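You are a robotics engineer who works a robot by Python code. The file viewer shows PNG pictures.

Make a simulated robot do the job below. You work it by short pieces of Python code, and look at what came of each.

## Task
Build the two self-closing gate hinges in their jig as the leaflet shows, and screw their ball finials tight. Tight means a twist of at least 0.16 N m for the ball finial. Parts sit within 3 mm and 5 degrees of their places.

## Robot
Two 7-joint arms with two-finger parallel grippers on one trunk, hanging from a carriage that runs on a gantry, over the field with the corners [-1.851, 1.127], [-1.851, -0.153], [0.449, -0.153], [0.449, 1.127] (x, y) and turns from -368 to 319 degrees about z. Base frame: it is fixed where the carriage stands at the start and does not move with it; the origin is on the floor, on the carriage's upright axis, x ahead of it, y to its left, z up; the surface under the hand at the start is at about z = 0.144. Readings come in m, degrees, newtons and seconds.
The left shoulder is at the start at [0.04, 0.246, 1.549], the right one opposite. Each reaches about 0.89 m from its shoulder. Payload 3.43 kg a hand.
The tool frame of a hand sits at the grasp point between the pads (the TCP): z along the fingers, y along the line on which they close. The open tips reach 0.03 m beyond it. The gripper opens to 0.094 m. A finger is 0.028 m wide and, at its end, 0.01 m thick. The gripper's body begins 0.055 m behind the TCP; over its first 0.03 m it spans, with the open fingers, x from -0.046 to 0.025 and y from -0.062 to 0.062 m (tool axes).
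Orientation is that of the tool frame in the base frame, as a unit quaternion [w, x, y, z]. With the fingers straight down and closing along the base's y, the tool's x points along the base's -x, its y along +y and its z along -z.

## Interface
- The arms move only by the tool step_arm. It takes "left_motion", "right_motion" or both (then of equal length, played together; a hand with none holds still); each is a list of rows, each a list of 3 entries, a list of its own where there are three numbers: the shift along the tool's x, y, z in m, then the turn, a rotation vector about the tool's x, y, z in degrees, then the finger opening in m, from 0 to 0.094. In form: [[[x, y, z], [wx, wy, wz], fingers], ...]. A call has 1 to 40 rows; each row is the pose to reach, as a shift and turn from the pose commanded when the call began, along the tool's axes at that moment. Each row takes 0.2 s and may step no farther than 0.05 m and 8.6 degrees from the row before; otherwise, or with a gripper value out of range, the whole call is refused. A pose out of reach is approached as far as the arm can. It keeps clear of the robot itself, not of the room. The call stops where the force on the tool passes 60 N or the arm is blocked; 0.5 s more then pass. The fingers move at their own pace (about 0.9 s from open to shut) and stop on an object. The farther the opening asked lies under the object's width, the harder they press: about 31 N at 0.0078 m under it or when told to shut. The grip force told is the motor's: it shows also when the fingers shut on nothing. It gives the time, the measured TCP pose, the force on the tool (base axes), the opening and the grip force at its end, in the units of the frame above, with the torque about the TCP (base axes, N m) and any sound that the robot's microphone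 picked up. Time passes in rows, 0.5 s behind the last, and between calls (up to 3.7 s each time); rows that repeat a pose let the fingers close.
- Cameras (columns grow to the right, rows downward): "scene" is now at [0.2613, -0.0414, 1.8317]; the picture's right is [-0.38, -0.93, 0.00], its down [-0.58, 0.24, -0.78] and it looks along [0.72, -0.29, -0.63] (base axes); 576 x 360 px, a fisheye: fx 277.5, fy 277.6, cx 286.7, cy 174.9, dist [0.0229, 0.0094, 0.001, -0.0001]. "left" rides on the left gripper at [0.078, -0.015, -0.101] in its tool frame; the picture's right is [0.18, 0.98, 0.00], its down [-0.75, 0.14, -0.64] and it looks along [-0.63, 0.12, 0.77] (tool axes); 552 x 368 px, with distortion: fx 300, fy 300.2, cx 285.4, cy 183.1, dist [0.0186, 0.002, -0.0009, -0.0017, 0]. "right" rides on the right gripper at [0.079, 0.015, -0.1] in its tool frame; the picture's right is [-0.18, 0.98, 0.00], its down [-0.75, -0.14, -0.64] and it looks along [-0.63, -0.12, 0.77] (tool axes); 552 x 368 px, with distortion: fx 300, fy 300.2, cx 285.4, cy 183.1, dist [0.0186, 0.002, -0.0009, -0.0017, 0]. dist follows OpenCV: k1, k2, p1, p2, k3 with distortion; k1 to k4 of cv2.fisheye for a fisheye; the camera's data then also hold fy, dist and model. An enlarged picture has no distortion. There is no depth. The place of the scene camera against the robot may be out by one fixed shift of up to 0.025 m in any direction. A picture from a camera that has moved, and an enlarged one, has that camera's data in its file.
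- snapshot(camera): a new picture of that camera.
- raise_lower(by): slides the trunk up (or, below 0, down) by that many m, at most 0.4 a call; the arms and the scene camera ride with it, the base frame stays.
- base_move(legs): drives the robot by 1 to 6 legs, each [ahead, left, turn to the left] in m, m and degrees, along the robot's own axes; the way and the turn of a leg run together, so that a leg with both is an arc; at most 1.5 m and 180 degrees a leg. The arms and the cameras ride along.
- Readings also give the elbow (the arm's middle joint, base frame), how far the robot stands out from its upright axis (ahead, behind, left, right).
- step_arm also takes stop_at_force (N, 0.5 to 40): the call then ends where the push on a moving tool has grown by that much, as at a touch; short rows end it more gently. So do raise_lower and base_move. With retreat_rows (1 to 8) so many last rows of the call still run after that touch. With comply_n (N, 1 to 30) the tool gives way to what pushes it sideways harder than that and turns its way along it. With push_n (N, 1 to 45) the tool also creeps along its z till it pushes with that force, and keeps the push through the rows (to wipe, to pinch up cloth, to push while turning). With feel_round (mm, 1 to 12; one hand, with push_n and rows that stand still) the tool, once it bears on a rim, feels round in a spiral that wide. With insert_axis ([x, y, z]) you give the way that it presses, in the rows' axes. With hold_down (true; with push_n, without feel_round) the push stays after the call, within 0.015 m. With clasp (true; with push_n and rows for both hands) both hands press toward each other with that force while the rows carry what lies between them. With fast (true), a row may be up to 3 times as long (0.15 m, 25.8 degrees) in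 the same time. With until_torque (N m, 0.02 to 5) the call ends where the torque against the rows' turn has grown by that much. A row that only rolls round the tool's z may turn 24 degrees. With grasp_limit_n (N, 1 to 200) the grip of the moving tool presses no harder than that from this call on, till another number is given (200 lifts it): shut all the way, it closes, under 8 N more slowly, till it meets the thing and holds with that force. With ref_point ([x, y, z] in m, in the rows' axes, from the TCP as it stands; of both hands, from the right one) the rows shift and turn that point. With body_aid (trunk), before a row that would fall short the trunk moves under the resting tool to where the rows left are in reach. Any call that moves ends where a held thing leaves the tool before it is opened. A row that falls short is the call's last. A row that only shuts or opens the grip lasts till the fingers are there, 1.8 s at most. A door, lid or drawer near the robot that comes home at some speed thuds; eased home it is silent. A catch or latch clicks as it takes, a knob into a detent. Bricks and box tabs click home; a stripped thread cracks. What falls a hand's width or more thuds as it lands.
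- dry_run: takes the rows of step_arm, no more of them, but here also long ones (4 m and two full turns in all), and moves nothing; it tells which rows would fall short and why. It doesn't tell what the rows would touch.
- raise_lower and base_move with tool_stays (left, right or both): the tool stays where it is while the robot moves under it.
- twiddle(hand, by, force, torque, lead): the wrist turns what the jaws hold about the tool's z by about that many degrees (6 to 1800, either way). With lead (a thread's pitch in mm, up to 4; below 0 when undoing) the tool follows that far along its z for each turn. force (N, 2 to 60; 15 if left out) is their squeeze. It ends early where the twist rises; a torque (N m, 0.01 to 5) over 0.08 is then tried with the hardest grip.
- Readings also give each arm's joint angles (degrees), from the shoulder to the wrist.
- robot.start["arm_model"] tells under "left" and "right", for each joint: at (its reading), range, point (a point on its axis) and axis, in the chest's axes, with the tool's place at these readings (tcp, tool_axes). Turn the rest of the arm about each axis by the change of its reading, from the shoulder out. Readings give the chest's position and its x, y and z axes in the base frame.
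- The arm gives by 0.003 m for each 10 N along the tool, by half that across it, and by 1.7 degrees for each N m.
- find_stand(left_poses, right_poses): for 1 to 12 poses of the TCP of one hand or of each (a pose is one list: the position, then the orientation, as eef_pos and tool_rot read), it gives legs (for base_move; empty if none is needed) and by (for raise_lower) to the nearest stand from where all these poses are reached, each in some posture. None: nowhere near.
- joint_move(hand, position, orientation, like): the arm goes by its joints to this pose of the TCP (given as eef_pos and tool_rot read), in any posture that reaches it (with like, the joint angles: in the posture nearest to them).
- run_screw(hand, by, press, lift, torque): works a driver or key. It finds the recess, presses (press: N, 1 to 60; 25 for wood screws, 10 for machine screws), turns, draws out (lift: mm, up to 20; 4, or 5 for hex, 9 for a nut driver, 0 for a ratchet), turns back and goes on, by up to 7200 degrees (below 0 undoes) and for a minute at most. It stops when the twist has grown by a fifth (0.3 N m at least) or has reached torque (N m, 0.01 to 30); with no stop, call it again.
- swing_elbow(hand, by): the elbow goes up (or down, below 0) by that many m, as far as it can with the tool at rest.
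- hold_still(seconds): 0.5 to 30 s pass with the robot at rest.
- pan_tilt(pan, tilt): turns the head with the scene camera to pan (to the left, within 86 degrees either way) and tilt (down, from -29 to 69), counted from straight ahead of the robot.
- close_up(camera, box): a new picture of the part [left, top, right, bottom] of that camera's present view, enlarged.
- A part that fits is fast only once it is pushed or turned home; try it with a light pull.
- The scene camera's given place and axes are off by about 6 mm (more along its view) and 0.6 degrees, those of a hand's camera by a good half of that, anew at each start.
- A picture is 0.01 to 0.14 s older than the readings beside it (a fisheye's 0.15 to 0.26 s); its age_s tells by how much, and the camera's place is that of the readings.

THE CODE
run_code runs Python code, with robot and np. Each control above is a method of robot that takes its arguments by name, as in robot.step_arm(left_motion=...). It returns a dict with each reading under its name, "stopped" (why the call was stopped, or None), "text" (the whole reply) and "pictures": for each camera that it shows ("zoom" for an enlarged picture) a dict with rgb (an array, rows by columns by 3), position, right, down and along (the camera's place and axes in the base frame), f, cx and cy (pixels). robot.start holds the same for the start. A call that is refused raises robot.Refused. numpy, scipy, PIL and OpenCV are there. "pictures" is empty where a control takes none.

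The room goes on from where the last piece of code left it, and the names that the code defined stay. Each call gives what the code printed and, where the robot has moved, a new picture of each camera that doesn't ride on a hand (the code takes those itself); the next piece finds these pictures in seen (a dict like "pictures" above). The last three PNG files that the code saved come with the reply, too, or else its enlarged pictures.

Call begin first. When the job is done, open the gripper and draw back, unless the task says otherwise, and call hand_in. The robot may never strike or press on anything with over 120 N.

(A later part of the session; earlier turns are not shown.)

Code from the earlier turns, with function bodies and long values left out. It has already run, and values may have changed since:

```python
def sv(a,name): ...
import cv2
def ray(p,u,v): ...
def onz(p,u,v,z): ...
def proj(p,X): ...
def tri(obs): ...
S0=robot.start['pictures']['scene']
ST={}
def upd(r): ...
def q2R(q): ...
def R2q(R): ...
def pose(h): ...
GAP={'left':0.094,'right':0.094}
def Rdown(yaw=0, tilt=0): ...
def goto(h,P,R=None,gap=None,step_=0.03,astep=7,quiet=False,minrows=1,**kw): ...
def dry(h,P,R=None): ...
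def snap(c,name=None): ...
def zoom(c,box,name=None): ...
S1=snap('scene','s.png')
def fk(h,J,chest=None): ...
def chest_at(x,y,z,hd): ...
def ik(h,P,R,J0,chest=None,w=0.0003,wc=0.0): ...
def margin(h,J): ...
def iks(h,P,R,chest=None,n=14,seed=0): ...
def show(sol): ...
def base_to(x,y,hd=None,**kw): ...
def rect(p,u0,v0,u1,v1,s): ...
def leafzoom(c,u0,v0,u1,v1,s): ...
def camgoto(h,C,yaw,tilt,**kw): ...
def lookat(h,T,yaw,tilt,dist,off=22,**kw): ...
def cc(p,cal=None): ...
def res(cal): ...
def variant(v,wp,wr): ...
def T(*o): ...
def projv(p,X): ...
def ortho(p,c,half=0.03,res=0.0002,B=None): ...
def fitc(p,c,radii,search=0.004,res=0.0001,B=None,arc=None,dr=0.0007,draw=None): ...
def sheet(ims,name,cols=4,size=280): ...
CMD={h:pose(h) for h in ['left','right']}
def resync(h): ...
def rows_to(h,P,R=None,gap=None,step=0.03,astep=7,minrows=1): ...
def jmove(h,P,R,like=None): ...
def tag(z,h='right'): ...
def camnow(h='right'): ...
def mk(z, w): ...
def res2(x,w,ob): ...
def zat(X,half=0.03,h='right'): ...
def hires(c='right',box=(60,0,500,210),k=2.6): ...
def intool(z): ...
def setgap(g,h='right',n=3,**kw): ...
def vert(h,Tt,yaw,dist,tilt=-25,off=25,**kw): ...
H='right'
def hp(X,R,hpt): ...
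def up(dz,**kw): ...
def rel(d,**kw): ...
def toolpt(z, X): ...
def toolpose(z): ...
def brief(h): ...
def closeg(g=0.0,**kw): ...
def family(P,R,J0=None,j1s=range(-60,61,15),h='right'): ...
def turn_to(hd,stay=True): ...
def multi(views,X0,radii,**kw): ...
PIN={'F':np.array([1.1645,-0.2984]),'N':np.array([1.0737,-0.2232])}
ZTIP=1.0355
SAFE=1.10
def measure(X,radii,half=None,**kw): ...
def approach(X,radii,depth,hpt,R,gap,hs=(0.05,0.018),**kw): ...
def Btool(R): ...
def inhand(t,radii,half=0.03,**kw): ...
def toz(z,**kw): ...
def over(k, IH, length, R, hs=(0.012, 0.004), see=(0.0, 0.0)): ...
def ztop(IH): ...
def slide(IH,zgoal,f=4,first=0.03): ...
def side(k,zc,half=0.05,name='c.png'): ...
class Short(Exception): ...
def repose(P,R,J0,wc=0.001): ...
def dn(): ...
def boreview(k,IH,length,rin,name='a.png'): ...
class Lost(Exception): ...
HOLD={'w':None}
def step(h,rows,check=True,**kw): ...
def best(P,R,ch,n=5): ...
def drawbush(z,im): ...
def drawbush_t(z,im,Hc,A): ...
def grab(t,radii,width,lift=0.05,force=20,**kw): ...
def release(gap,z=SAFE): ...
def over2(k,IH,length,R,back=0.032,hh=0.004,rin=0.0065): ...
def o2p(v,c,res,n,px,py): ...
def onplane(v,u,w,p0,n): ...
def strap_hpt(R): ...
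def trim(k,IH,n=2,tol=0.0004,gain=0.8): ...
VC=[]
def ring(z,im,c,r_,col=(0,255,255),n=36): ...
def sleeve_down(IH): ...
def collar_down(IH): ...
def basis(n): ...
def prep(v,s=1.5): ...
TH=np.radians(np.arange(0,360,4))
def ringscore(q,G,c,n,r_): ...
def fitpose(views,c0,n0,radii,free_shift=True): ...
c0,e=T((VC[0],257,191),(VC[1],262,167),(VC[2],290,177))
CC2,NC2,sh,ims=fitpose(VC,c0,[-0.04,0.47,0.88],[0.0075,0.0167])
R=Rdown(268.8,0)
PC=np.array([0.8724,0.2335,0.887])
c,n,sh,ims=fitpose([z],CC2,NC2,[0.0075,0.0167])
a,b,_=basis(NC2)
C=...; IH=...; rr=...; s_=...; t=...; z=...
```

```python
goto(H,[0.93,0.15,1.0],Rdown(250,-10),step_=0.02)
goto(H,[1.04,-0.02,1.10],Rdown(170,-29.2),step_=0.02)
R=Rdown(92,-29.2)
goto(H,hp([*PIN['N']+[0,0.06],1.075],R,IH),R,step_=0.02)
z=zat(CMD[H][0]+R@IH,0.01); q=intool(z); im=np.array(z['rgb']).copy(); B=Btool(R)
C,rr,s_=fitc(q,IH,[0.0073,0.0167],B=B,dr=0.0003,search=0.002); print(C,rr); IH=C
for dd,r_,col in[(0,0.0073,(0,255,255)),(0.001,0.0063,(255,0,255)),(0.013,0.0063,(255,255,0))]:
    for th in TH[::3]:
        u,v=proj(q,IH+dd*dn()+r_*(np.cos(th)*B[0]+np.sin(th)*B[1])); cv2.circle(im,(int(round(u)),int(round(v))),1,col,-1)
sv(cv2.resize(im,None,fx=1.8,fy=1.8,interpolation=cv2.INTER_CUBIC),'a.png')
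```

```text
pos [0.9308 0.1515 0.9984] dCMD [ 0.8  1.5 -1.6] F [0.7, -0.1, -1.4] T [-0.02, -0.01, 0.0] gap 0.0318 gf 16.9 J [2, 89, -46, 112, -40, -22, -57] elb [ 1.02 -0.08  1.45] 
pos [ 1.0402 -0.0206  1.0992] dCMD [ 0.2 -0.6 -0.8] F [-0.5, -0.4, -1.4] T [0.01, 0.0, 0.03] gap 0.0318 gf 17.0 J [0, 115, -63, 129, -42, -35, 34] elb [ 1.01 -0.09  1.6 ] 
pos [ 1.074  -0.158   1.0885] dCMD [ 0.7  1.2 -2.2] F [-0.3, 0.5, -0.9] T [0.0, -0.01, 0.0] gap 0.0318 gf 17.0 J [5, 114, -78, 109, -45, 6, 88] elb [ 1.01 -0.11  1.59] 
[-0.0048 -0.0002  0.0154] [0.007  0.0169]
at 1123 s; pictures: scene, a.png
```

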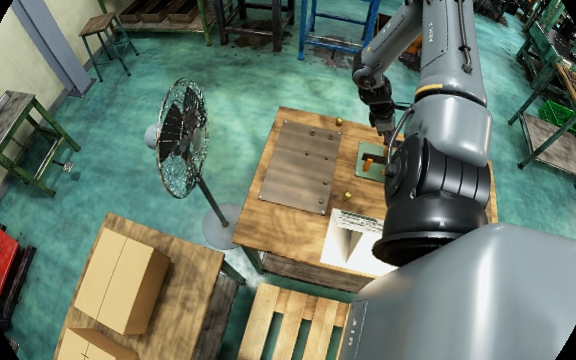

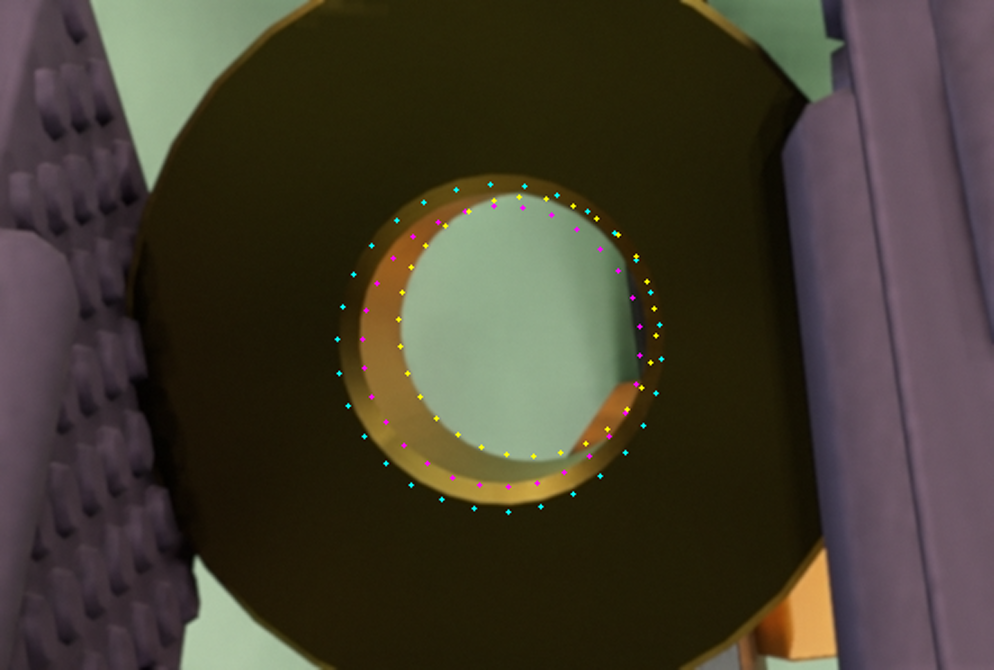

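```python
IH=np.array([-0.0044,-0.0002,0.0156]); R=Rdown(92,-31.5)
over('N',IH,0.014,R,hs=(0.009,0.004))
im=trim('N',IH,2,tol=0.0005); boreview('N',IH,0.014,0.0065)
```

```text
tip [ 1.0738 -0.223   1.0355] [0.0039] 0.94 err [  0.2   0.1 -22.8]
 tip [ 1.0743 -0.2228  1.0355] [0.0039] 0.95 err [  0.1   0.4 -17.8]
pos [ 1.0735 -0.2181  1.0685] dCMD [-0.2  0.2 -0.6] F [-0.6, -0.2, -1.5] T [0.01, 0.0, -0.04] gap 0.0318 gf 16.8 J [3, 112, -87, 107, -37, 3, 87] elb [ 1.01 -0.11  1.58] 
 trim [-0.7 -0.7  0. ] [0.0039] 1.0
 trim [ 0.2 -0.5  0. ] [0.0039] 0.94
 trim [0.3 0.6 0. ] [0.0039] 0.93
at 1126 s; pictures: scene, a.png
```

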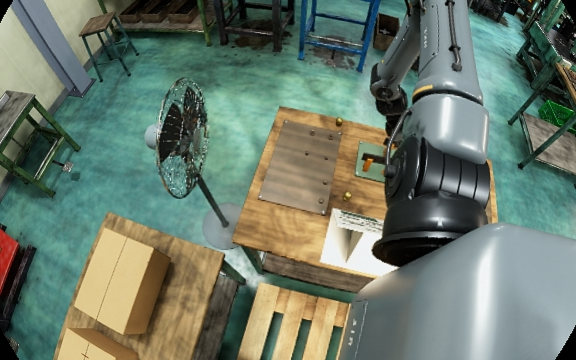

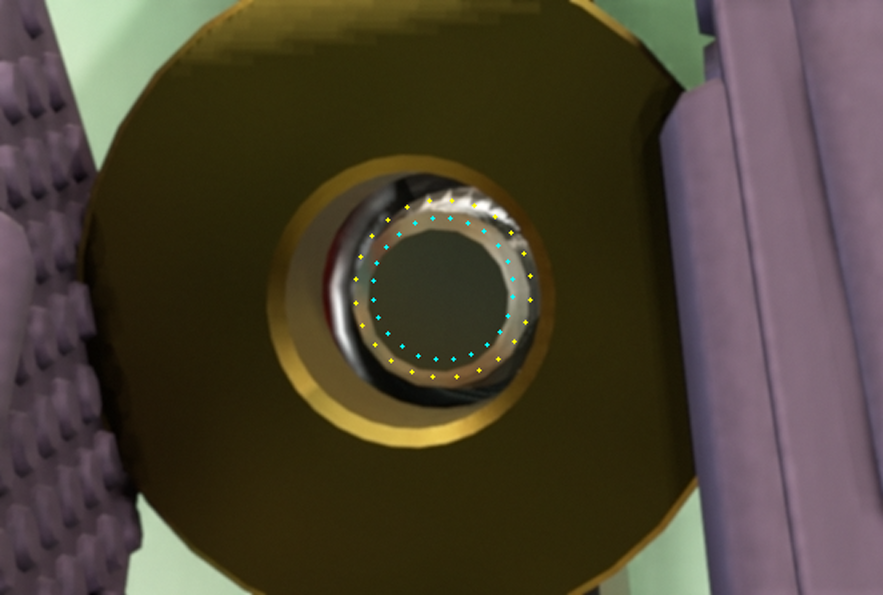

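```python
rel([0.0001,0.0003,0],quiet=True)
collar_down(IH)
if ztop(IH)<1.027:
    release(0.048,z=1.11)
    FB={'1':np.array([0.9437,-0.0825,0.875]),'2':np.array([1.2659,-0.0026,0.875])}
    VF1=[]
    goto(H,[1.0,-0.09,1.09],Rdown(160,-10),quiet=True,gap=0.094)
    for yaw,tilt in [(180,-20),(180,30),(290,20)]:
        lookat(H,FB['1'],yaw,tilt,0.30,25); VF1.append(zat(FB['1'],0.028))
    sv(np.hstack([v['rgb'][:,90:460] for v in VF1]),'b.png')
```

```text
pos [ 1.0747 -0.2188  1.042 ] dCMD [ 1.4  0.2 -0.6] F [0.5, 0.4, -0.5] T [0.04, -0.03, 0.0] gap 0.0318 gf 17.0 J [3, 107, -87, 104, -37, 2, 87] elb [ 1.01 -0.11  1.55] 
pos [ 1.0731 -0.2191  1.0378] dCMD [-0.2 -0.1  0. ] F [0.5, -0.2, 0.0] T [0.01, 0.01, -0.02] gap 0.0318 gf 16.8 J [3, 107, -87, 104, -37, 2, 87] elb [ 1.02 -0.1   1.55] stopped in row 10 (right hand): the force on the tool changed by as mu
top 1.022199819751326
pos [ 1.073  -0.2191  1.0378] dCMD [-0.3 -0.1  0. ] F [0.9, 0.1, 0.4] T [0.01, -0.03, 0.02] gap 0.0477 gf 0.0 J [3, 107, -87, 104, -37, 2, 87] elb [ 1.02 -0.1   1.55] 
pos [ 1.0739 -0.2174  1.1102] dCMD [0.6 1.6 0.2] F [0.6, -1.0, -0.5] T [0.0, 0.02, 0.0] gap 0.0477 gf 0.1 J [3, 119, -87, 112, -38, 5, 86] elb [ 1.   -0.11  1.62] 
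pos [ 0.9301 -0.0758  1.0534] dCMD [0.3 0.7 0.5] F [0.9, -0.8, 0.2] T [0.01, 0.01, -0.03] gap 0.094 gf 0.1 J [1, 108, -81, 139, -15, -49, 11] elb [ 1.02 -0.1   1.55] 
pos [ 1.071  -0.0765  1.0008] dCMD [-0.   0.   0.8] F [0.0, -0.3, 0.0] T [-0.01, 0.01, -0.03] gap 0.094 gf 0.1 J [0, 98, -84, 81, -6, 48, -1] elb [ 1.03 -0.1   1.5 ] 
pos [0.9028 0.0133 1.0208] dCMD [0.2 0.4 0.6] F [0.3, 0.5, -0.3] T [0.0, -0.04, 0.03] gap 0.094 gf 0.1 J [-3, 86, -39, 120, -75, -21, -78] elb [ 1.02 -0.08  1.43]
at 1148 s; pictures: scene, a.png, b.png
```

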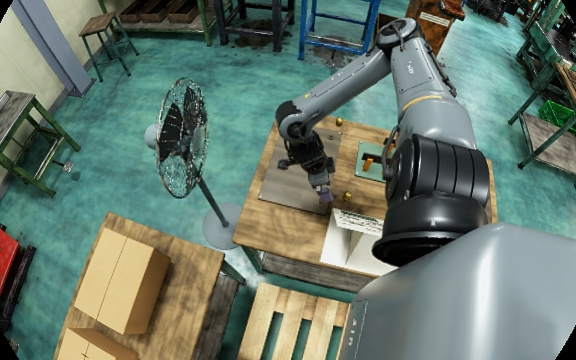

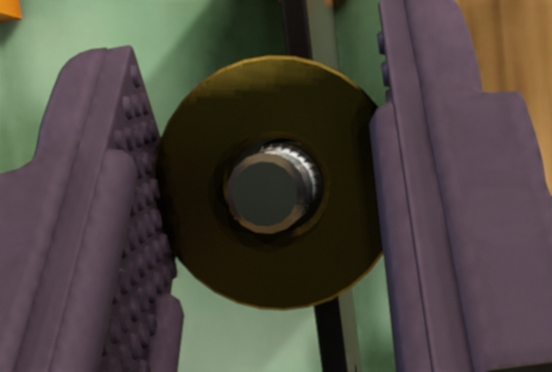

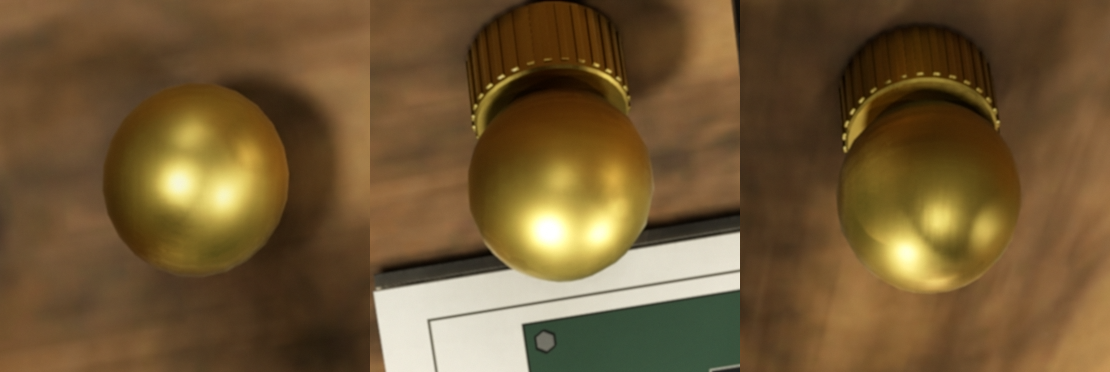

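```python
def fitball(v,X,r_,**kw):
    q=cc(v); a,b,n=basis(np.array(X)-q['position']); D=[]
    C,rr,s_=fitc(q,X,[r_],B=np.array([a,b]),draw=D,**kw); return C,rr[0],s_,D[0]
def triball(views,X,r_):
    X=np.array(X,float)
    for it in range(2):
        obs=[];D=[];rs=[]
        for v in views:
            C,rr,s_,im=fitball(v,X,r_,dr=0.001,search=0.004); obs.append((cc(v),*proj(cc(v),C))); D.append(im); rs.append(rr)
        X,e=tri(obs)
    return X,e,rs,D
X,e=T((VF1[0],286,180),(VF1[1],281,186),(VF1[2],279,195)); print(X,e)
X,e,rs,D=triball(VF1,X,0.014); print(X,e,rs); FB['1']=X
ims=[]
for v in VF1[1:]:
    im=np.array(v['rgb']).copy()
    ring(v,im,[X[0],X[1],0.850],0.013); ring(v,im,[X[0],X[1],0.865],0.013,(255,0,255)); ims.append(im[:,120:440])
sv(cv2.resize(np.hstack(ims),None,fx=1.7,fy=1.7,interpolation=cv2.INTER_CUBIC),'a.png'); sheet(D,'b.png',3,250)
```

```text
[ 0.9446 -0.0834  0.8762] [0.0004, 0.0003, 0.0001]
[ 0.9445 -0.0833  0.8764] [0.0004, 0.0005, 0.0001] [np.float64(0.014906905829467375), np.float64(0.014945770885941258), np.float64(0.014849514403397216)]
at 1148 s; pictures: a.png, b.png
```

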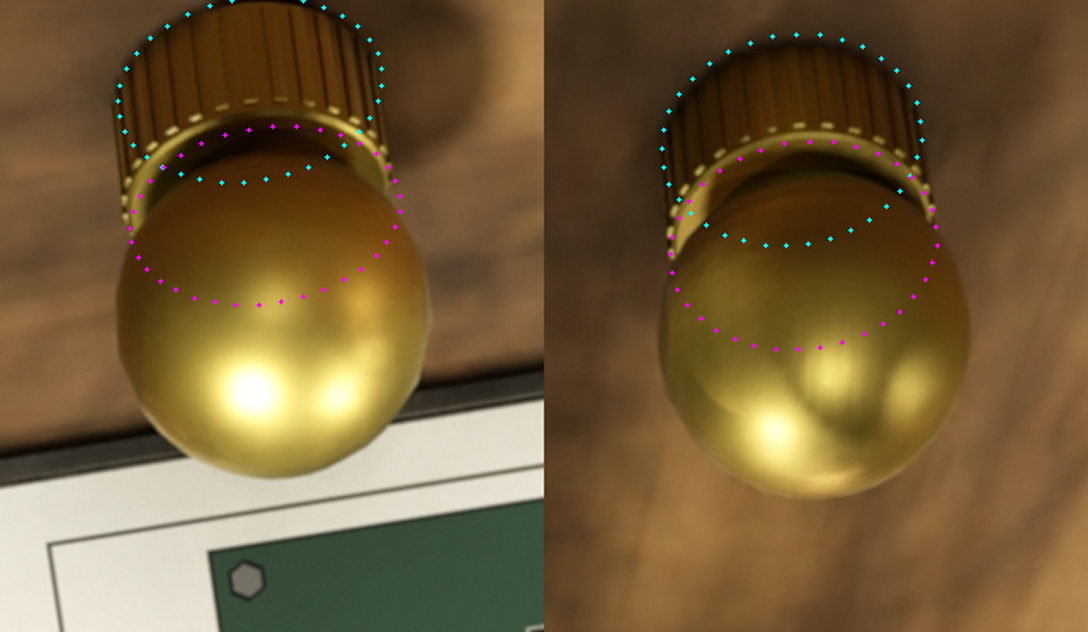

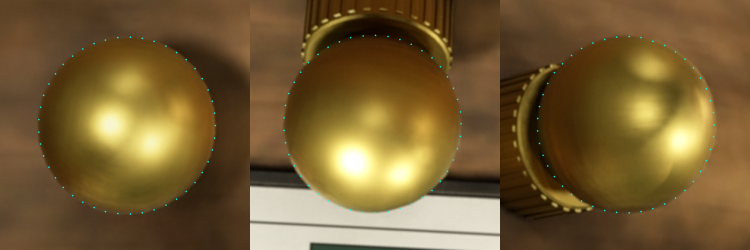

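```python
RB=0.0149
def ballt(X):
    z=zat(X,0.024); C,rr,s_,im=fitball(z,X,RB,dr=0.0003,search=0.003)
    q=cc(z); d=C-q['position']; C=q['position']+d*(X[2]-q['position'][2])/d[2]   # along the ray to the known height
    return C,toolpt(z,C),rr,s_,im,z
def approach_ball(X,R,hz=0.008,gap=0.046):
    X=np.array(X,float); hpt=np.array([0,0,hz]); D=[]
    goto(H,hp(X+[0,0,0.07],R,hpt),R,gap=gap)
    for dz in [0.035,0.035,0]:
        C,t,rr,s_,im,z=ballt(X); e=R@(t-hpt); print(' ball',C,t,round(rr,4),round(s_,2),np.round(e*1000,1)); e[2]=0; D.append(im)
        assert np.linalg.norm(e)<0.004
        if dz==0: break
        rel(e*0.9,quiet=True); up(-dz,step_=0.004,stop_at_force=4)
        if ST['stopped']: break
    sheet(D,'a.png',3,280); return t
goto(H,[0.95,-0.03,1.05],Rdown(230,0),gap=0.05)
R=Rdown(180,0)
t=approach_ball(FB['1'],R)
```

```text
pos [ 0.9509 -0.0295  1.05  ] dCMD [0.9 0.5 0. ] F [0.6, 1.0, 0.6] T [-0.02, 0.01, 0.0] gap 0.0498 gf 0.1 J [-4, 115, -71, 128, -13, -12, -39] elb [ 1.01 -0.09  1.59] 
pos [ 0.944  -0.0827  0.9551] dCMD [-0.5  0.6  0.7] F [0.4, 0.1, 0.3] T [0.0, -0.02, 0.02] gap 0.0459 gf 0.0 J [-5, 98, -81, 116, -4, -18, 3] elb [ 1.02 -0.1   1.5 ] 
 ball [ 0.9435 -0.083   0.8764] [-0.0006 -0.      0.079 ] 0.0151 0.68 [ -0.6   0.  -71. ]
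pos [ 0.9426 -0.0822  0.9192] dCMD [-1.4  1.1 -0.2] F [-0.5, 0.8, -0.4] T [-0.02, 0.02, -0.01] gap 0.0459 gf 0.1 J [-5, 92, -81, 110, -5, -18, 2] elb [ 1.02 -0.1   1.46] 
 ball [ 0.9429 -0.0824  0.8764] [-0.0008 -0.0004  0.0431] 0.0152 0.74 [ -0.8   0.4 -35.1]
pos [ 0.9432 -0.0823  0.8847] dCMD [-0.1  0.6  0.3] F [-0.8, 0.1, -0.8] T [-0.02, -0.01, -0.02] gap 0.0459 gf 0.1 J [-5, 87, -80, 104, -5, -17, 1] elb [ 1.02 -0.11  1.43] 
 ball [ 0.943  -0.083   0.8764] [-0.0008  0.0003  0.0082] 0.0152 0.68 [-0.8 -0.3 -0.2]
at 1159 s; pictures: scene, a.png
```

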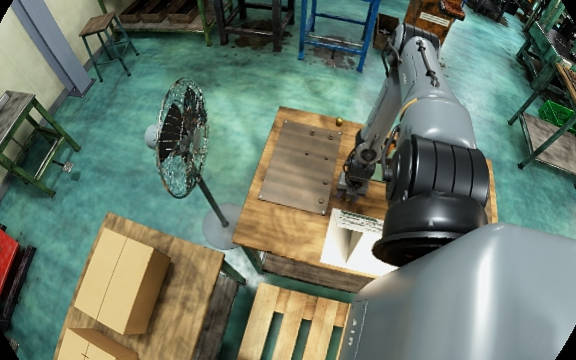

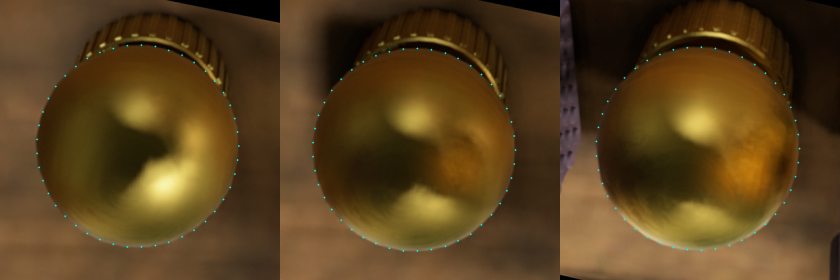

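```python
rel([-0.0004,0,0],quiet=True)
def ballview(z,t,name):
    q=intool(z); im=np.array(z['rgb']).copy()
    for dd,r_,col in[(0.0264,0.013,(0,255,255)),(0.0144,0.013,(255,0,255))]:
        for th in TH[::2]:
            u,v=proj(q,t+np.array([r_*np.cos(th),r_*np.sin(th),dd])); cv2.circle(im,(int(round(u)),int(round(v))),1,col,-1)
    a,b,n=basis(t-q['position'])
    for th in TH[::2]:
        u,v=proj(q,t+0.015*(np.cos(th)*a+np.sin(th)*b)); cv2.circle(im,(int(round(u)),int(round(v))),1,(0,255,0),-1)
    if name: sv(im,name)
    return im
def ballin(t):
    z=zat(CMD[H][0]+CMD[H][1]@(t+[0,0,0.006]),0.022); q=intool(z); C,rr,s_,im=fitball(q,t,0.015,dr=0.0002,search=0.002)
    d=C-q['position']; C=q['position']+d*(t[2]-q['position'][2])/d[2]; print(' ball in hand',C,round(rr,4),round(s_,2)); return C,z
t,z0=ballin(t); i0=ballview(z0,t,None)
goto(H,None,None,gap=0.035,minrows=3,quiet=True)
closeg(grasp_limit_n=200); HOLD['w']=0.030
up(0.006,step_=0.002,stop_at_force=6)
upd(robot.hold_still(seconds=1.5))
up(0.04,step_=0.006)
IH,z1=ballin(t); i1=ballview(z1,IH,None)
sv(np.hstack([i0,i1]),'a.png')
```

```text
ball in hand [-0.0008  0.0003  0.0082] 0.0153 0.71
pos [ 0.9432 -0.0823  0.8848] dCMD [0.3 0.6 0.4] F [0.1, 0.1, -0.4] T [0.06, -0.02, -0.02] gap 0.0283 gf 30.8 J [-5, 87, -80, 104, -5, -17, 1] elb [ 1.02 -0.11  1.43] 
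pos [ 0.942  -0.083   0.8892] dCMD [-0.9 -0.1 -1.2] F [-0.3, 0.1, -1.5] T [-0.01, 0.03, 0.03] gap 0.0283 gf 31.4 J [-5, 87, -80, 105, -5, -17, 1] elb [ 1.02 -0.1   1.43] 
pos [ 0.9437 -0.0813  0.9301] dCMD [ 0.8  1.6 -0.3] F [0.4, 0.8, -2.2] T [0.0, -0.01, 0.01] gap 0.0283 gf 30.9 J [-6, 94, -80, 112, -5, -18, 2] elb [ 1.03 -0.1   1.47] 
 ball in hand [-0.0007 -0.0001  0.0082] 0.0152 0.76
at 1166 s; pictures: scene, a.png
```

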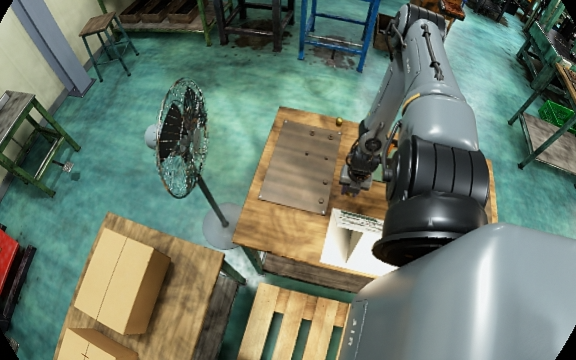

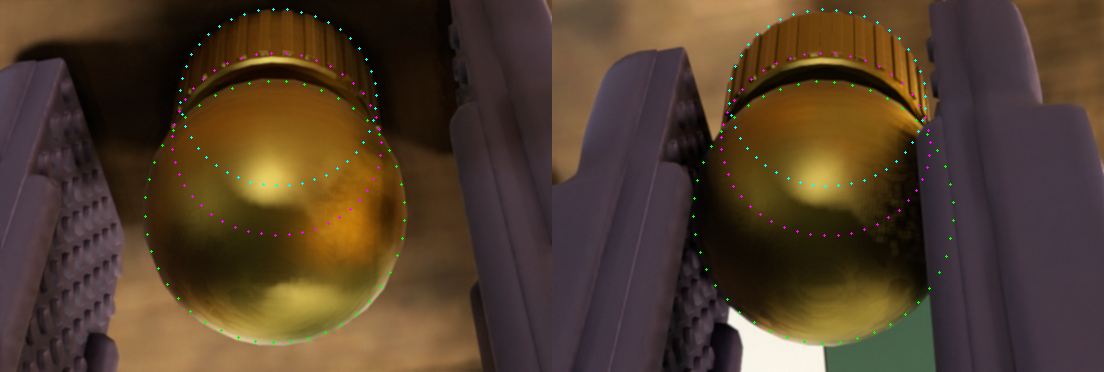

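```python
IH=np.array([-0.0004,-0.0001,0.0078]); LB=0.0264
toz(1.11,step_=0.015)
goto(H,[1.10,-0.22,1.11],Rdown(200,0),step_=0.02,quiet=True)
turn_to(72)
def sight(k,yaw,back=0.02,hh=0.006):
    R=Rdown(yaw,0); tip=np.array([*PIN[k],ZTIP]); fw=R[:,0]
    goto(H,hp(tip+[0,0,LB+hh]-fw*back,R,IH),R,step_=0.015,quiet=True)
    C,t,rr,s_,im,z=measure(tip,[0.004],half=0.02,dr=0.0002,search=0.0025)
    e=R@(t-IH)-fw*back; print(' yaw',yaw,'tip',C,rr,round(s_,2),'err',np.round(e*1000,1),ST['right_joint angles']); return e,im
es=[];D=[]
for yaw in [200,290]:
    e,im=sight('F',yaw); es.append(e); D.append(im)
sheet(D,'a.png',2,250)
```

```text
pos [ 0.9429 -0.0818  1.1092] dCMD [-0.   1.1 -0.8] F [0.4, -0.4, -3.0] T [-0.02, -0.01, -0.01] gap 0.0283 gf 30.8 J [-2, 127, -83, 137, -3, -9, 4] elb [ 0.98 -0.1   1.66] 
[0.4373, -0.1477, 72.4] None
pos [ 1.1003 -0.2184  1.1095] dCMD [ 0.3  1.6 -0.5] F [0.2, 0.0, -1.6] T [0.0, 0.02, 0.0] gap 0.0283 gf 30.8 J [-10, 124, -70, 110, -7, 14, -28] elb [ 0.98 -0.23  1.64] 
 yaw 200 tip [ 1.1631 -0.2992  1.0355] [0.004] 1.13 err [ -1.5  -1.4 -32.4] [-9.9, 115.0, -81.8, 94.1, 2.6, 20.6, -33.5]
 yaw 290 tip [ 1.1642 -0.3001  1.0355] [0.0039] 0.86 err [ -1.4  -1.7 -32.4] [-30.9, 114.3, -74.6, 87.2, 18.3, 23.2, -113.6]
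at 1179 s; pictures: scene, a.png
```

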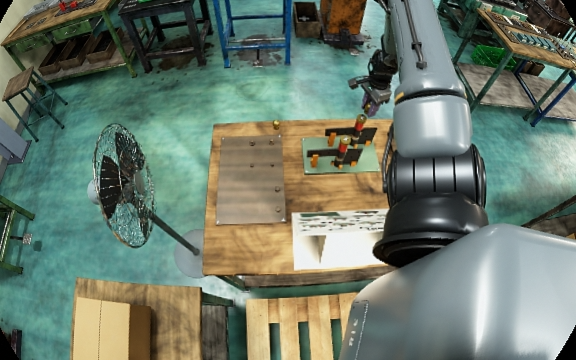

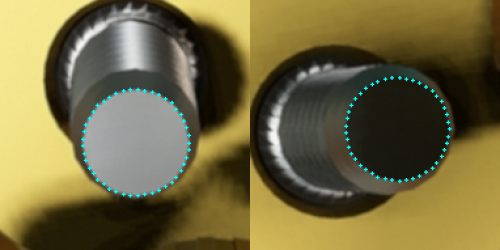

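```python
e=np.mean(es,0)*[1,1,0]; R=Rdown(290,0); tip=np.array([*PIN['F'],ZTIP])
goto(H,hp(tip+e+[0,0,LB+0.004],R,IH),R,step_=0.008)
def zbase(): return ztop(IH)-LB
def finview(k,name='a.png',half=0.028):
    z=zat([*PIN[k],1.035],half); sv(cv2.resize(z['rgb'],None,fx=1.5,fy=1.5,interpolation=cv2.INTER_CUBIC),name); return z
up(-0.014,step_=0.0006,stop_at_force=4); print('base z',zbase())
z=finview('F')
C,z1=ballin(IH); ballview(z1,C,'b.png')
```

```text
pos [ 1.164  -0.2984  1.0737] dCMD [1.  1.1 0. ] F [0.4, 0.1, 0.0] T [0.02, 0.0, 0.01] gap 0.0283 gf 30.7 J [-31, 116, -72, 90, 16, 22, -113] elb [ 1.01 -0.21  1.58] 
pos [ 1.1634 -0.2994  1.0631] dCMD [0.4 0.1 0. ] F [0.7, 0.0, -2.2] T [0.05, -0.05, 0.04] gap 0.0283 gf 31.1 J [-32, 114, -71, 89, 15, 21, -114] elb [ 1.01 -0.21  1.57] stopped in row 19 (right hand): the force on the tool changed by as mu
base z 1.0289
 ball in hand [-0.0003 -0.0001  0.0078] 0.015 0.6
at 1184 s; pictures: scene, a.png, b.png
```

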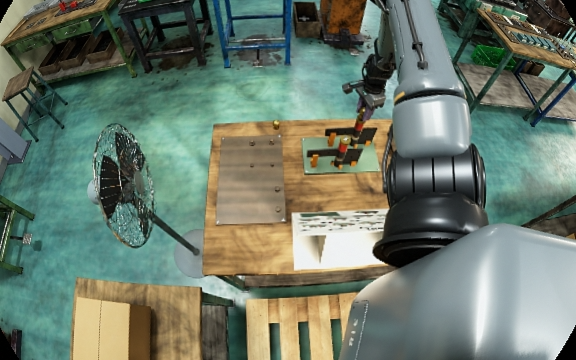

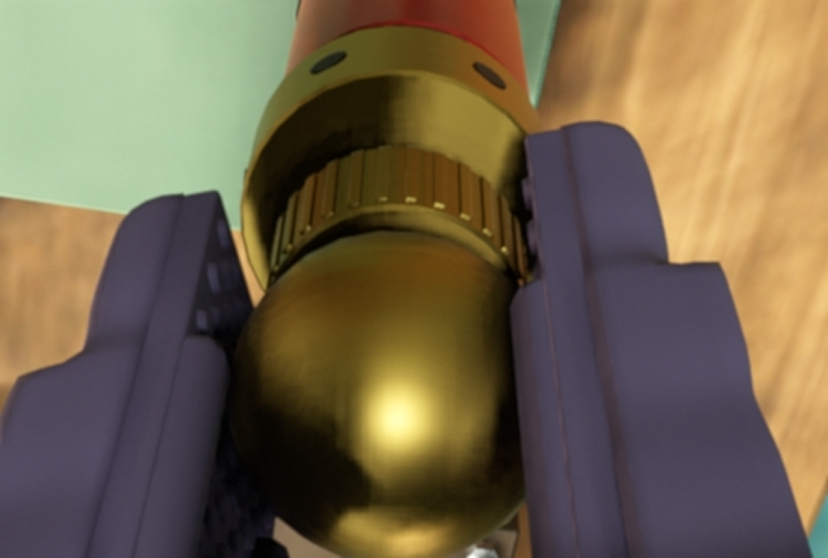

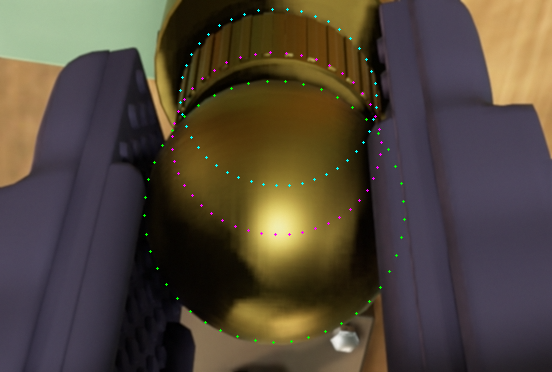

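```python
def stroke(deg,per=12,dz=0.0,**kw):
    n=int(np.ceil(abs(deg)/per)); rows=[[[0,0,dz*i/n],[0,0,deg*i/n],GAP[H]] for i in range(1,n+1)]
    z0=pose(H)[0][2]; r=step(H,rows,**kw); brief(H); print('  dz',round((pose(H)[0][2]-z0)*1000,1),'base',round(zbase(),4)); return r
r=stroke(250,push_n=4,until_torque=0.12)
print(r['text'])
z=finview('F')
```

```text
resync None [ 0.0011  0.0012 -0.0011] [-0.1762 -0.1861 -0.1219]
pos [ 1.1641 -0.2983  1.062 ] dCMD [0. 0. 0.] F [1.5, -0.2, 0.6] T [0.06, -0.05, 0.02] gap 0.0283 gf 31.1 J [26, 111, -96, 89, -22, 20, 112] elb [ 0.98 -0.32  1.56] 
  dz -1.1 base 1.0278
time: 1189.2
left_eef_pos: [0.3317, 0.1562, 1.045]
left_tool_rot: [0.0, -0.591, 0.807, 0.0]
left_contact_force: [-0.3, 0.4, 0.1]
left_torque: [0.01, 0.02, -0.01]
left_finger_gap: 0.0938
left_finger_force: 0.1
left_joint angles: [-28.0, 6.9, -12.2, 134.5, 0.9, -105.7, 13.1]
left_elbow: [0.1453, -0.1471, 1.1674]
right_eef_pos: [1.1641, -0.2983, 1.062]
right_tool_rot: [0.001, -0.341, 0.94, -0.002]
right_contact_force: [1.5, -0.2, 0.6]
right_torque: [0.06, -0.05, 0.02]
right_finger_gap: 0.0283
right_finger_force: 31.1
right_joint angles: [26.2, 111.1, -96.0, 88.7, -22.0, 19.9, 112.4]
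right_elbow: [0.9846, -0.3234, 1.5634]
right joints allow a turn about the tool's z of: [70.0, -320.0]
trunk travel left (down, up): [-0.633, 0.148]
robot x, y, heading: [0.4373, -0.1477, 72.4]
stands out: [0.301, 0.163, 0.341, 0.79]
chest position: [0.4398, -0.1458, 1.4804]
chest axes: [[0.3025, 0.9531, 0.0], [-0.9531, 0.3025, 0.0], [0.0, 0.0, 1.0]]
head pan, tilt: [-75.0, 62.1]
at 1189 s; pictures: scene, a.png
```

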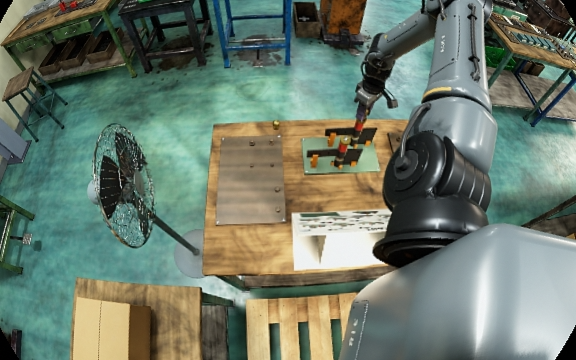

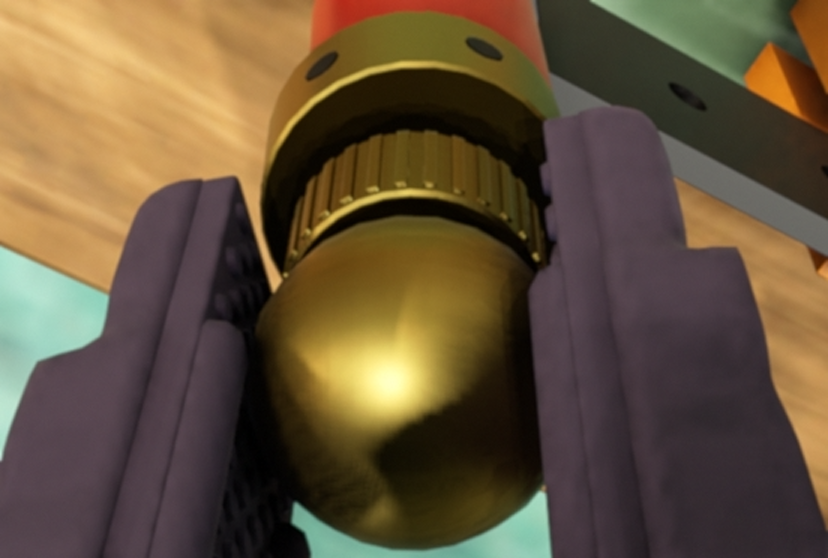

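```python
HOLD['w']=None
def twid(by,force=15,torque=0.25,lead=1.5):
    z0=pose(H)[0][2]
    r=upd(robot.twiddle(hand=H,by=by,force=force,torque=torque,lead=lead)); resync(H); GAP[H]=ST['right_finger_gap']; brief(H)
    print(' dz',round((pose(H)[0][2]-z0)*1000,1),'stopped:',r['stopped'])
    known=('time','left_','right_','trunk','robot x','stands','chest','head','stopped')
    for l in r['text'].split('\n'):
        if l.strip() and not l.startswith(known): print('>>',l)
    return r
r=twid(720)
z=finview('F')
```

```text
pos [ 1.1641 -0.2993  1.0597] dCMD [0. 0. 0.] F [-0.4, -0.2, 0.0] T [-0.02, 0.0, -0.02] gap 0.0446 gf 0.0 J [25, 111, -96, 88, -22, 20, 113] elb [ 0.99 -0.32  1.56] 
 dz -2.3 stopped: None
>> fingers rolled: 720.0
>> strokes: 5
at 1235 s; pictures: scene, a.png
```

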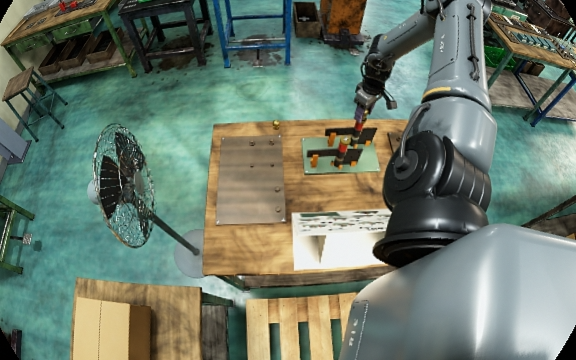

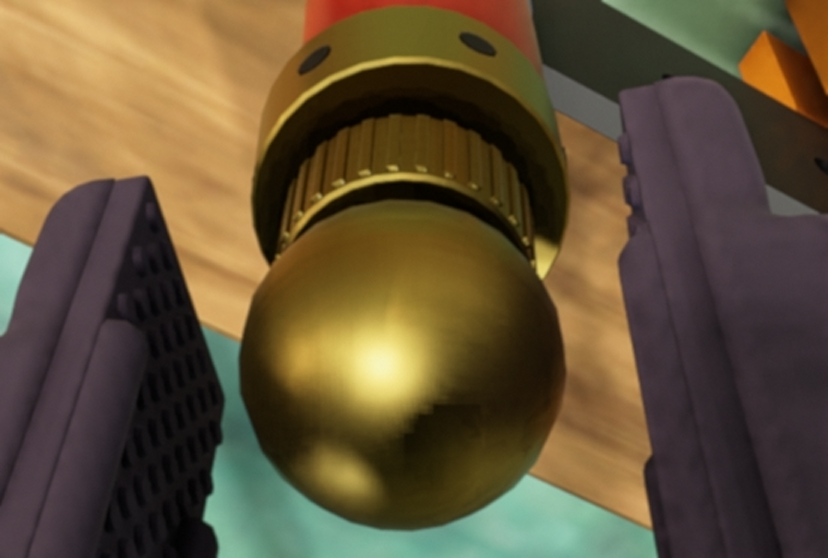

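```python
def finz(k):
    X=np.array([*PIN[k],1.05]); z=zat([*PIN[k],1.04],0.028); q=cc(z)
    p,R=toolpose(z); fw=R[:,0]*[1,1,0]; fw/=np.linalg.norm(fw)
    C,rr,s_,im=fitball(z,X,0.015,dr=0.0003,search=0.005); d=C-q['position']
    Cb=q['position']+d*((X-q['position'])@fw)/(d@fw)
    print(' ball z',round(Cb[2],4),'base z',round(Cb[2]-LB,4),round(rr,4),round(s_,2)); return Cb
finz('F')
r=twid(1080)
finz('F'); z=finview('F')
```

```text
ball z 1.0516 base z 1.0252 0.0153 1.09
pos [ 1.1643 -0.2991  1.0574] dCMD [0. 0. 0.] F [-0.4, -0.3, 0.4] T [-0.03, -0.01, 0.02] gap 0.0441 gf 0.2 J [0, 111, -84, 89, -6, 22, 6] elb [ 1.   -0.28  1.57] the twist at the wrist rose to the torque asked for
 dz -2.3 stopped: the twist at the wrist rose to the torque asked for
>> fingers rolled: 470.0
>> strokes: 5
 ball z 1.0508 base z 1.0244 0.0151 1.11
at 1279 s; pictures: scene, a.png
```

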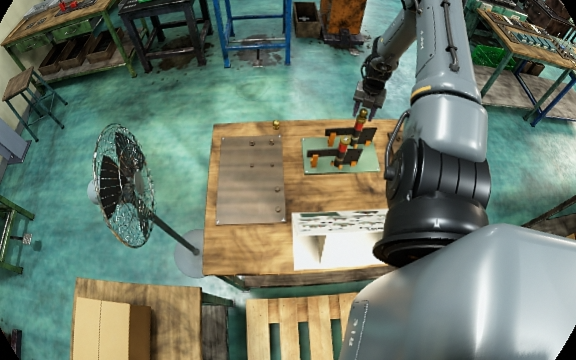

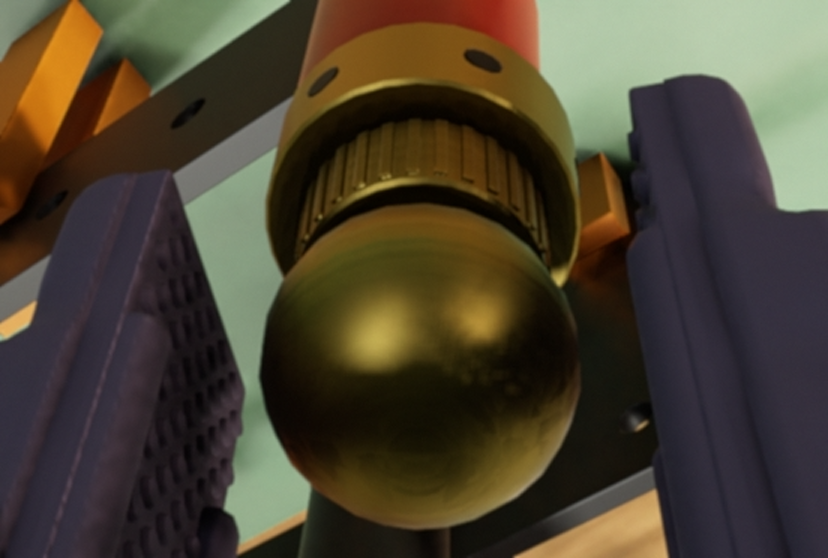

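```python
def tz(n=6):
    v=[]
    for i in range(n):
        r=upd(robot.hold_still(seconds=0.5)); v.append(r['right_torque'][2])
    return float(np.mean(v))
def torque_check(goal=0.2,inc=0.4,nmax=14):
    t0=tz(); closeg(grasp_limit_n=200); t1=tz(); print('free',round(t0,3),'gripped',round(t1,3)); tot=0
    for i in range(nmax):
        step(H,[[[0,0,0],[0,0,inc],0.0]],check=False); tot+=inc; tq=tz(4)-t0; print(' turned',round(tot,1),'twist',round(tq,3),'F',ST['right_contact_force'])
        if abs(tq)>=goal: break
    setgap(0.045,n=3)
torque_check()
```

```text
pos [ 1.1644 -0.2991  1.0575] dCMD [0.1 0.  0.1] F [-0.4, -0.3, 0.2] T [-0.01, -0.01, 0.0] gap 0.028 gf 30.8 J [0, 111, -84, 89, -6, 22, 6] elb [ 1.   -0.28  1.57] 
free -0.002 gripped 0.0
 turned 0.4 twist 0.007 F [0.3, 0.2, 0.8]
 turned 0.8 twist 0.054 F [-0.5, 0.9, 0.2]
 turned 1.2 twist 0.082 F [0.4, -0.1, 1.0]
 turned 1.6 twist 0.229 F [0.0, -0.4, 0.1]
at 1297 s; pictures: scene
```

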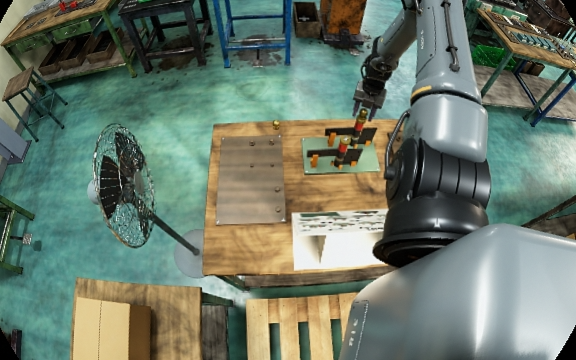

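```python
up(0.06,step_=0.01)
goto(H,[1.15,-0.08,1.11],Rdown(180,0))
turn_to(88)
goto(H,[1.19,-0.02,1.05],Rdown(180,-10),gap=0.094)
r=upd(robot.raise_lower(by=-0.11,tool_stays='right')); print(r['stopped'],ST['chest position'],ST['left_eef_pos']); resync(H)
FB['2']=np.array([1.2659,-0.0026,0.8764]); VF2=[]
repose(np.array([1.19,-0.01,1.03]),Rdown(180,-15),[30,100,-85,90,-20,5,-10],wc=0.0004)
for yaw,tilt in [(180,-22),(90,0),(10,10)]:
    lookat(H,FB['2'],yaw,tilt,0.28,25); VF2.append(zat(FB['2'],0.028))
X,e,rs,D=triball(VF2,FB['2'],0.015); print(X,e,rs); sheet(D,'b.png',3,250)
sv(np.hstack([v['rgb'][:,90:460] for v in VF2]),'a.png')
```

```text
pos [ 1.1655 -0.2994  1.1185] dCMD [ 1.2 -0.3  1.1] F [0.2, -0.5, 0.5] T [-0.02, 0.0, 0.0] gap 0.0448 gf 0.0 J [0, 120, -84, 94, -6, 25, 7] elb [ 0.98 -0.27  1.62] 
pos [ 1.1494 -0.0797  1.1083] dCMD [-0.6  0.3 -1.7] F [0.6, 0.0, 0.7] T [0.02, 0.01, -0.01] gap 0.0448 gf 0.2 J [-20, 116, -36, 96, -31, 19, -5] elb [ 1.01 -0.22  1.59] 
[0.4373, -0.1461, 87.7] None
pos [ 1.1499 -0.0805  1.1099] dCMD [-0.1 -0.5 -0.1] F [-0.2, -0.8, -0.2] T [-0.06, 0.02, 0.01] gap 0.0448 gf 0.0 J [-1, 120, -80, 100, -7, 20, 0] elb [ 0.99 -0.12  1.62] 
pos [ 1.1884 -0.0218  1.0488] dCMD [-1.6 -1.8 -1.2] F [-0.2, -0.5, -0.3] T [0.03, 0.0, -0.02] gap 0.0939 gf 0.1 J [-5, 108, -67, 90, -18, 8, -1] elb [ 1.02 -0.11  1.56] 
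None [0.4399, -0.1459, 1.3712] [0.2536, 0.1157, 0.9356]
target J [ 26. 117. -76. 100. -37.   2.  -7.] 0.0
pos [ 1.1904 -0.0098  1.0296] dCMD [ 0.4  0.2 -0.4] F [-0.2, -0.4, 0.2] T [0.03, 0.01, 0.0] gap 0.0939 gf 0.1 J [24, 117, -76, 100, -37, 2, -7] elb [ 1.   -0.17  1.49] 
pos [1.2446 0.004  1.0338] dCMD [-0.2  0.   0.1] F [-0.2, -0.4, 0.5] T [-0.02, -0.01, 0.01] gap 0.0939 gf 0.1 J [22, 113, -73, 91, -37, -1, -10] elb [ 1.01 -0.16  1.47] 
pos [ 1.272  -0.0417  1.0306] dCMD [-0.5  0.2  0.4] F [-0.4, 0.1, -0.1] T [-0.02, -0.02, -0.01] gap 0.0939 gf 0.1 J [36, 104, -80, 61, -55, 30, 56] elb [ 1.02 -0.15  1.41] 
pos [ 1.2026 -0.0204  1.0199] dCMD [-0.   0.1 -1.1] F [0.4, -0.7, 0.2] T [0.04, -0.01, 0.0] gap 0.0939 gf 0.1 J [62, 115, -95, 91, -54, 2, 148] elb [ 1.   -0.23  1.42] 
[ 1.2634 -0.0028  0.8759] [0.0005, 0.0005, 0.0002] [np.float64(0.01487683722110101), np.float64(0.014895020255162528), np.float64(0.014973319192093996)]
at 1315 s; pictures: scene, b.png, a.png
```

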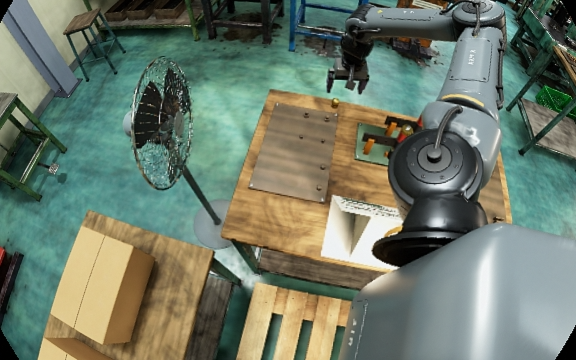

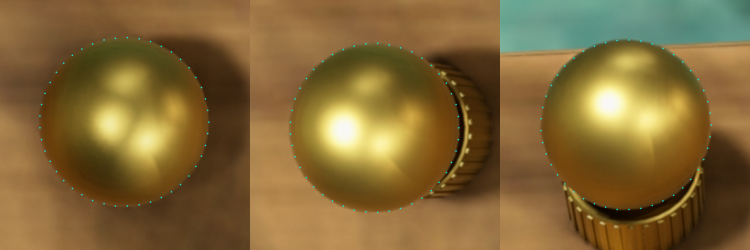

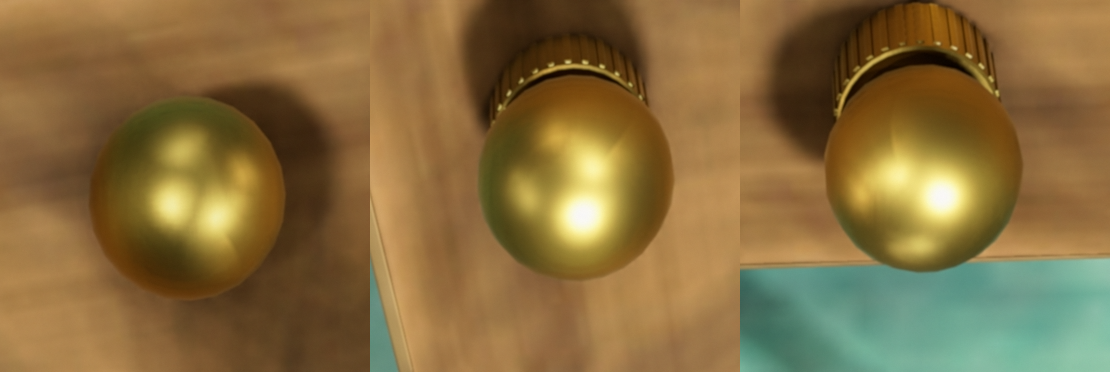

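```python
FB['2']=np.array([1.2634,-0.0028,0.8764])
goto(H,[1.24,-0.005,1.0],Rdown(95,0),gap=0.05)
R=Rdown(180,0)
t=approach_ball(FB['2'],R)
```

```text
pos [ 1.2401 -0.0049  1.    ] dCMD [0.1 0.1 0. ] F [0.2, 0.1, -0.8] T [-0.01, 0.0, 0.0] gap 0.0503 gf 0.0 J [39, 102, -81, 68, -54, 23, 58] elb [ 1.02 -0.15  1.4 ] 
pos [ 1.2623 -0.0035  0.9555] dCMD [-1.1 -0.7  1.1] F [0.1, -0.6, 1.2] T [-0.01, 0.02, 0.01] gap 0.0461 gf 0.0 J [22, 93, -71, 55, -48, 28, -28] elb [ 1.03 -0.12  1.36] 
 ball [ 1.2624 -0.0027  0.8764] [-0.0005  0.0003  0.0782] 0.015 0.83 [ -0.5  -0.3 -70.2]
pos [ 1.2632 -0.0026  0.9199] dCMD [0.3 0.5 0.5] F [0.3, -0.6, -0.4] T [0.01, 0.0, 0.01] gap 0.0461 gf 0.1 J [21, 88, -72, 50, -46, 29, -29] elb [ 1.03 -0.1   1.34] 
 ball [ 1.2626 -0.0027  0.8764] [-0.0007  0.0002  0.0427] 0.015 0.79 [ -0.7  -0.2 -34.7]
pos [ 1.2625 -0.0027  0.884 ] dCMD [ 0.2  0.6 -0.4] F [-0.1, -0.4, -0.3] T [-0.01, 0.02, -0.01] gap 0.0461 gf 0.0 J [21, 82, -73, 42, -45, 30, -31] elb [ 1.02 -0.09  1.3 ] 
 ball [ 1.2621 -0.0031  0.8764] [-0.0007 -0.0007  0.0081] 0.0152 0.72 [-0.7  0.7 -0.1]
at 1326 s; pictures: scene, a.png
```

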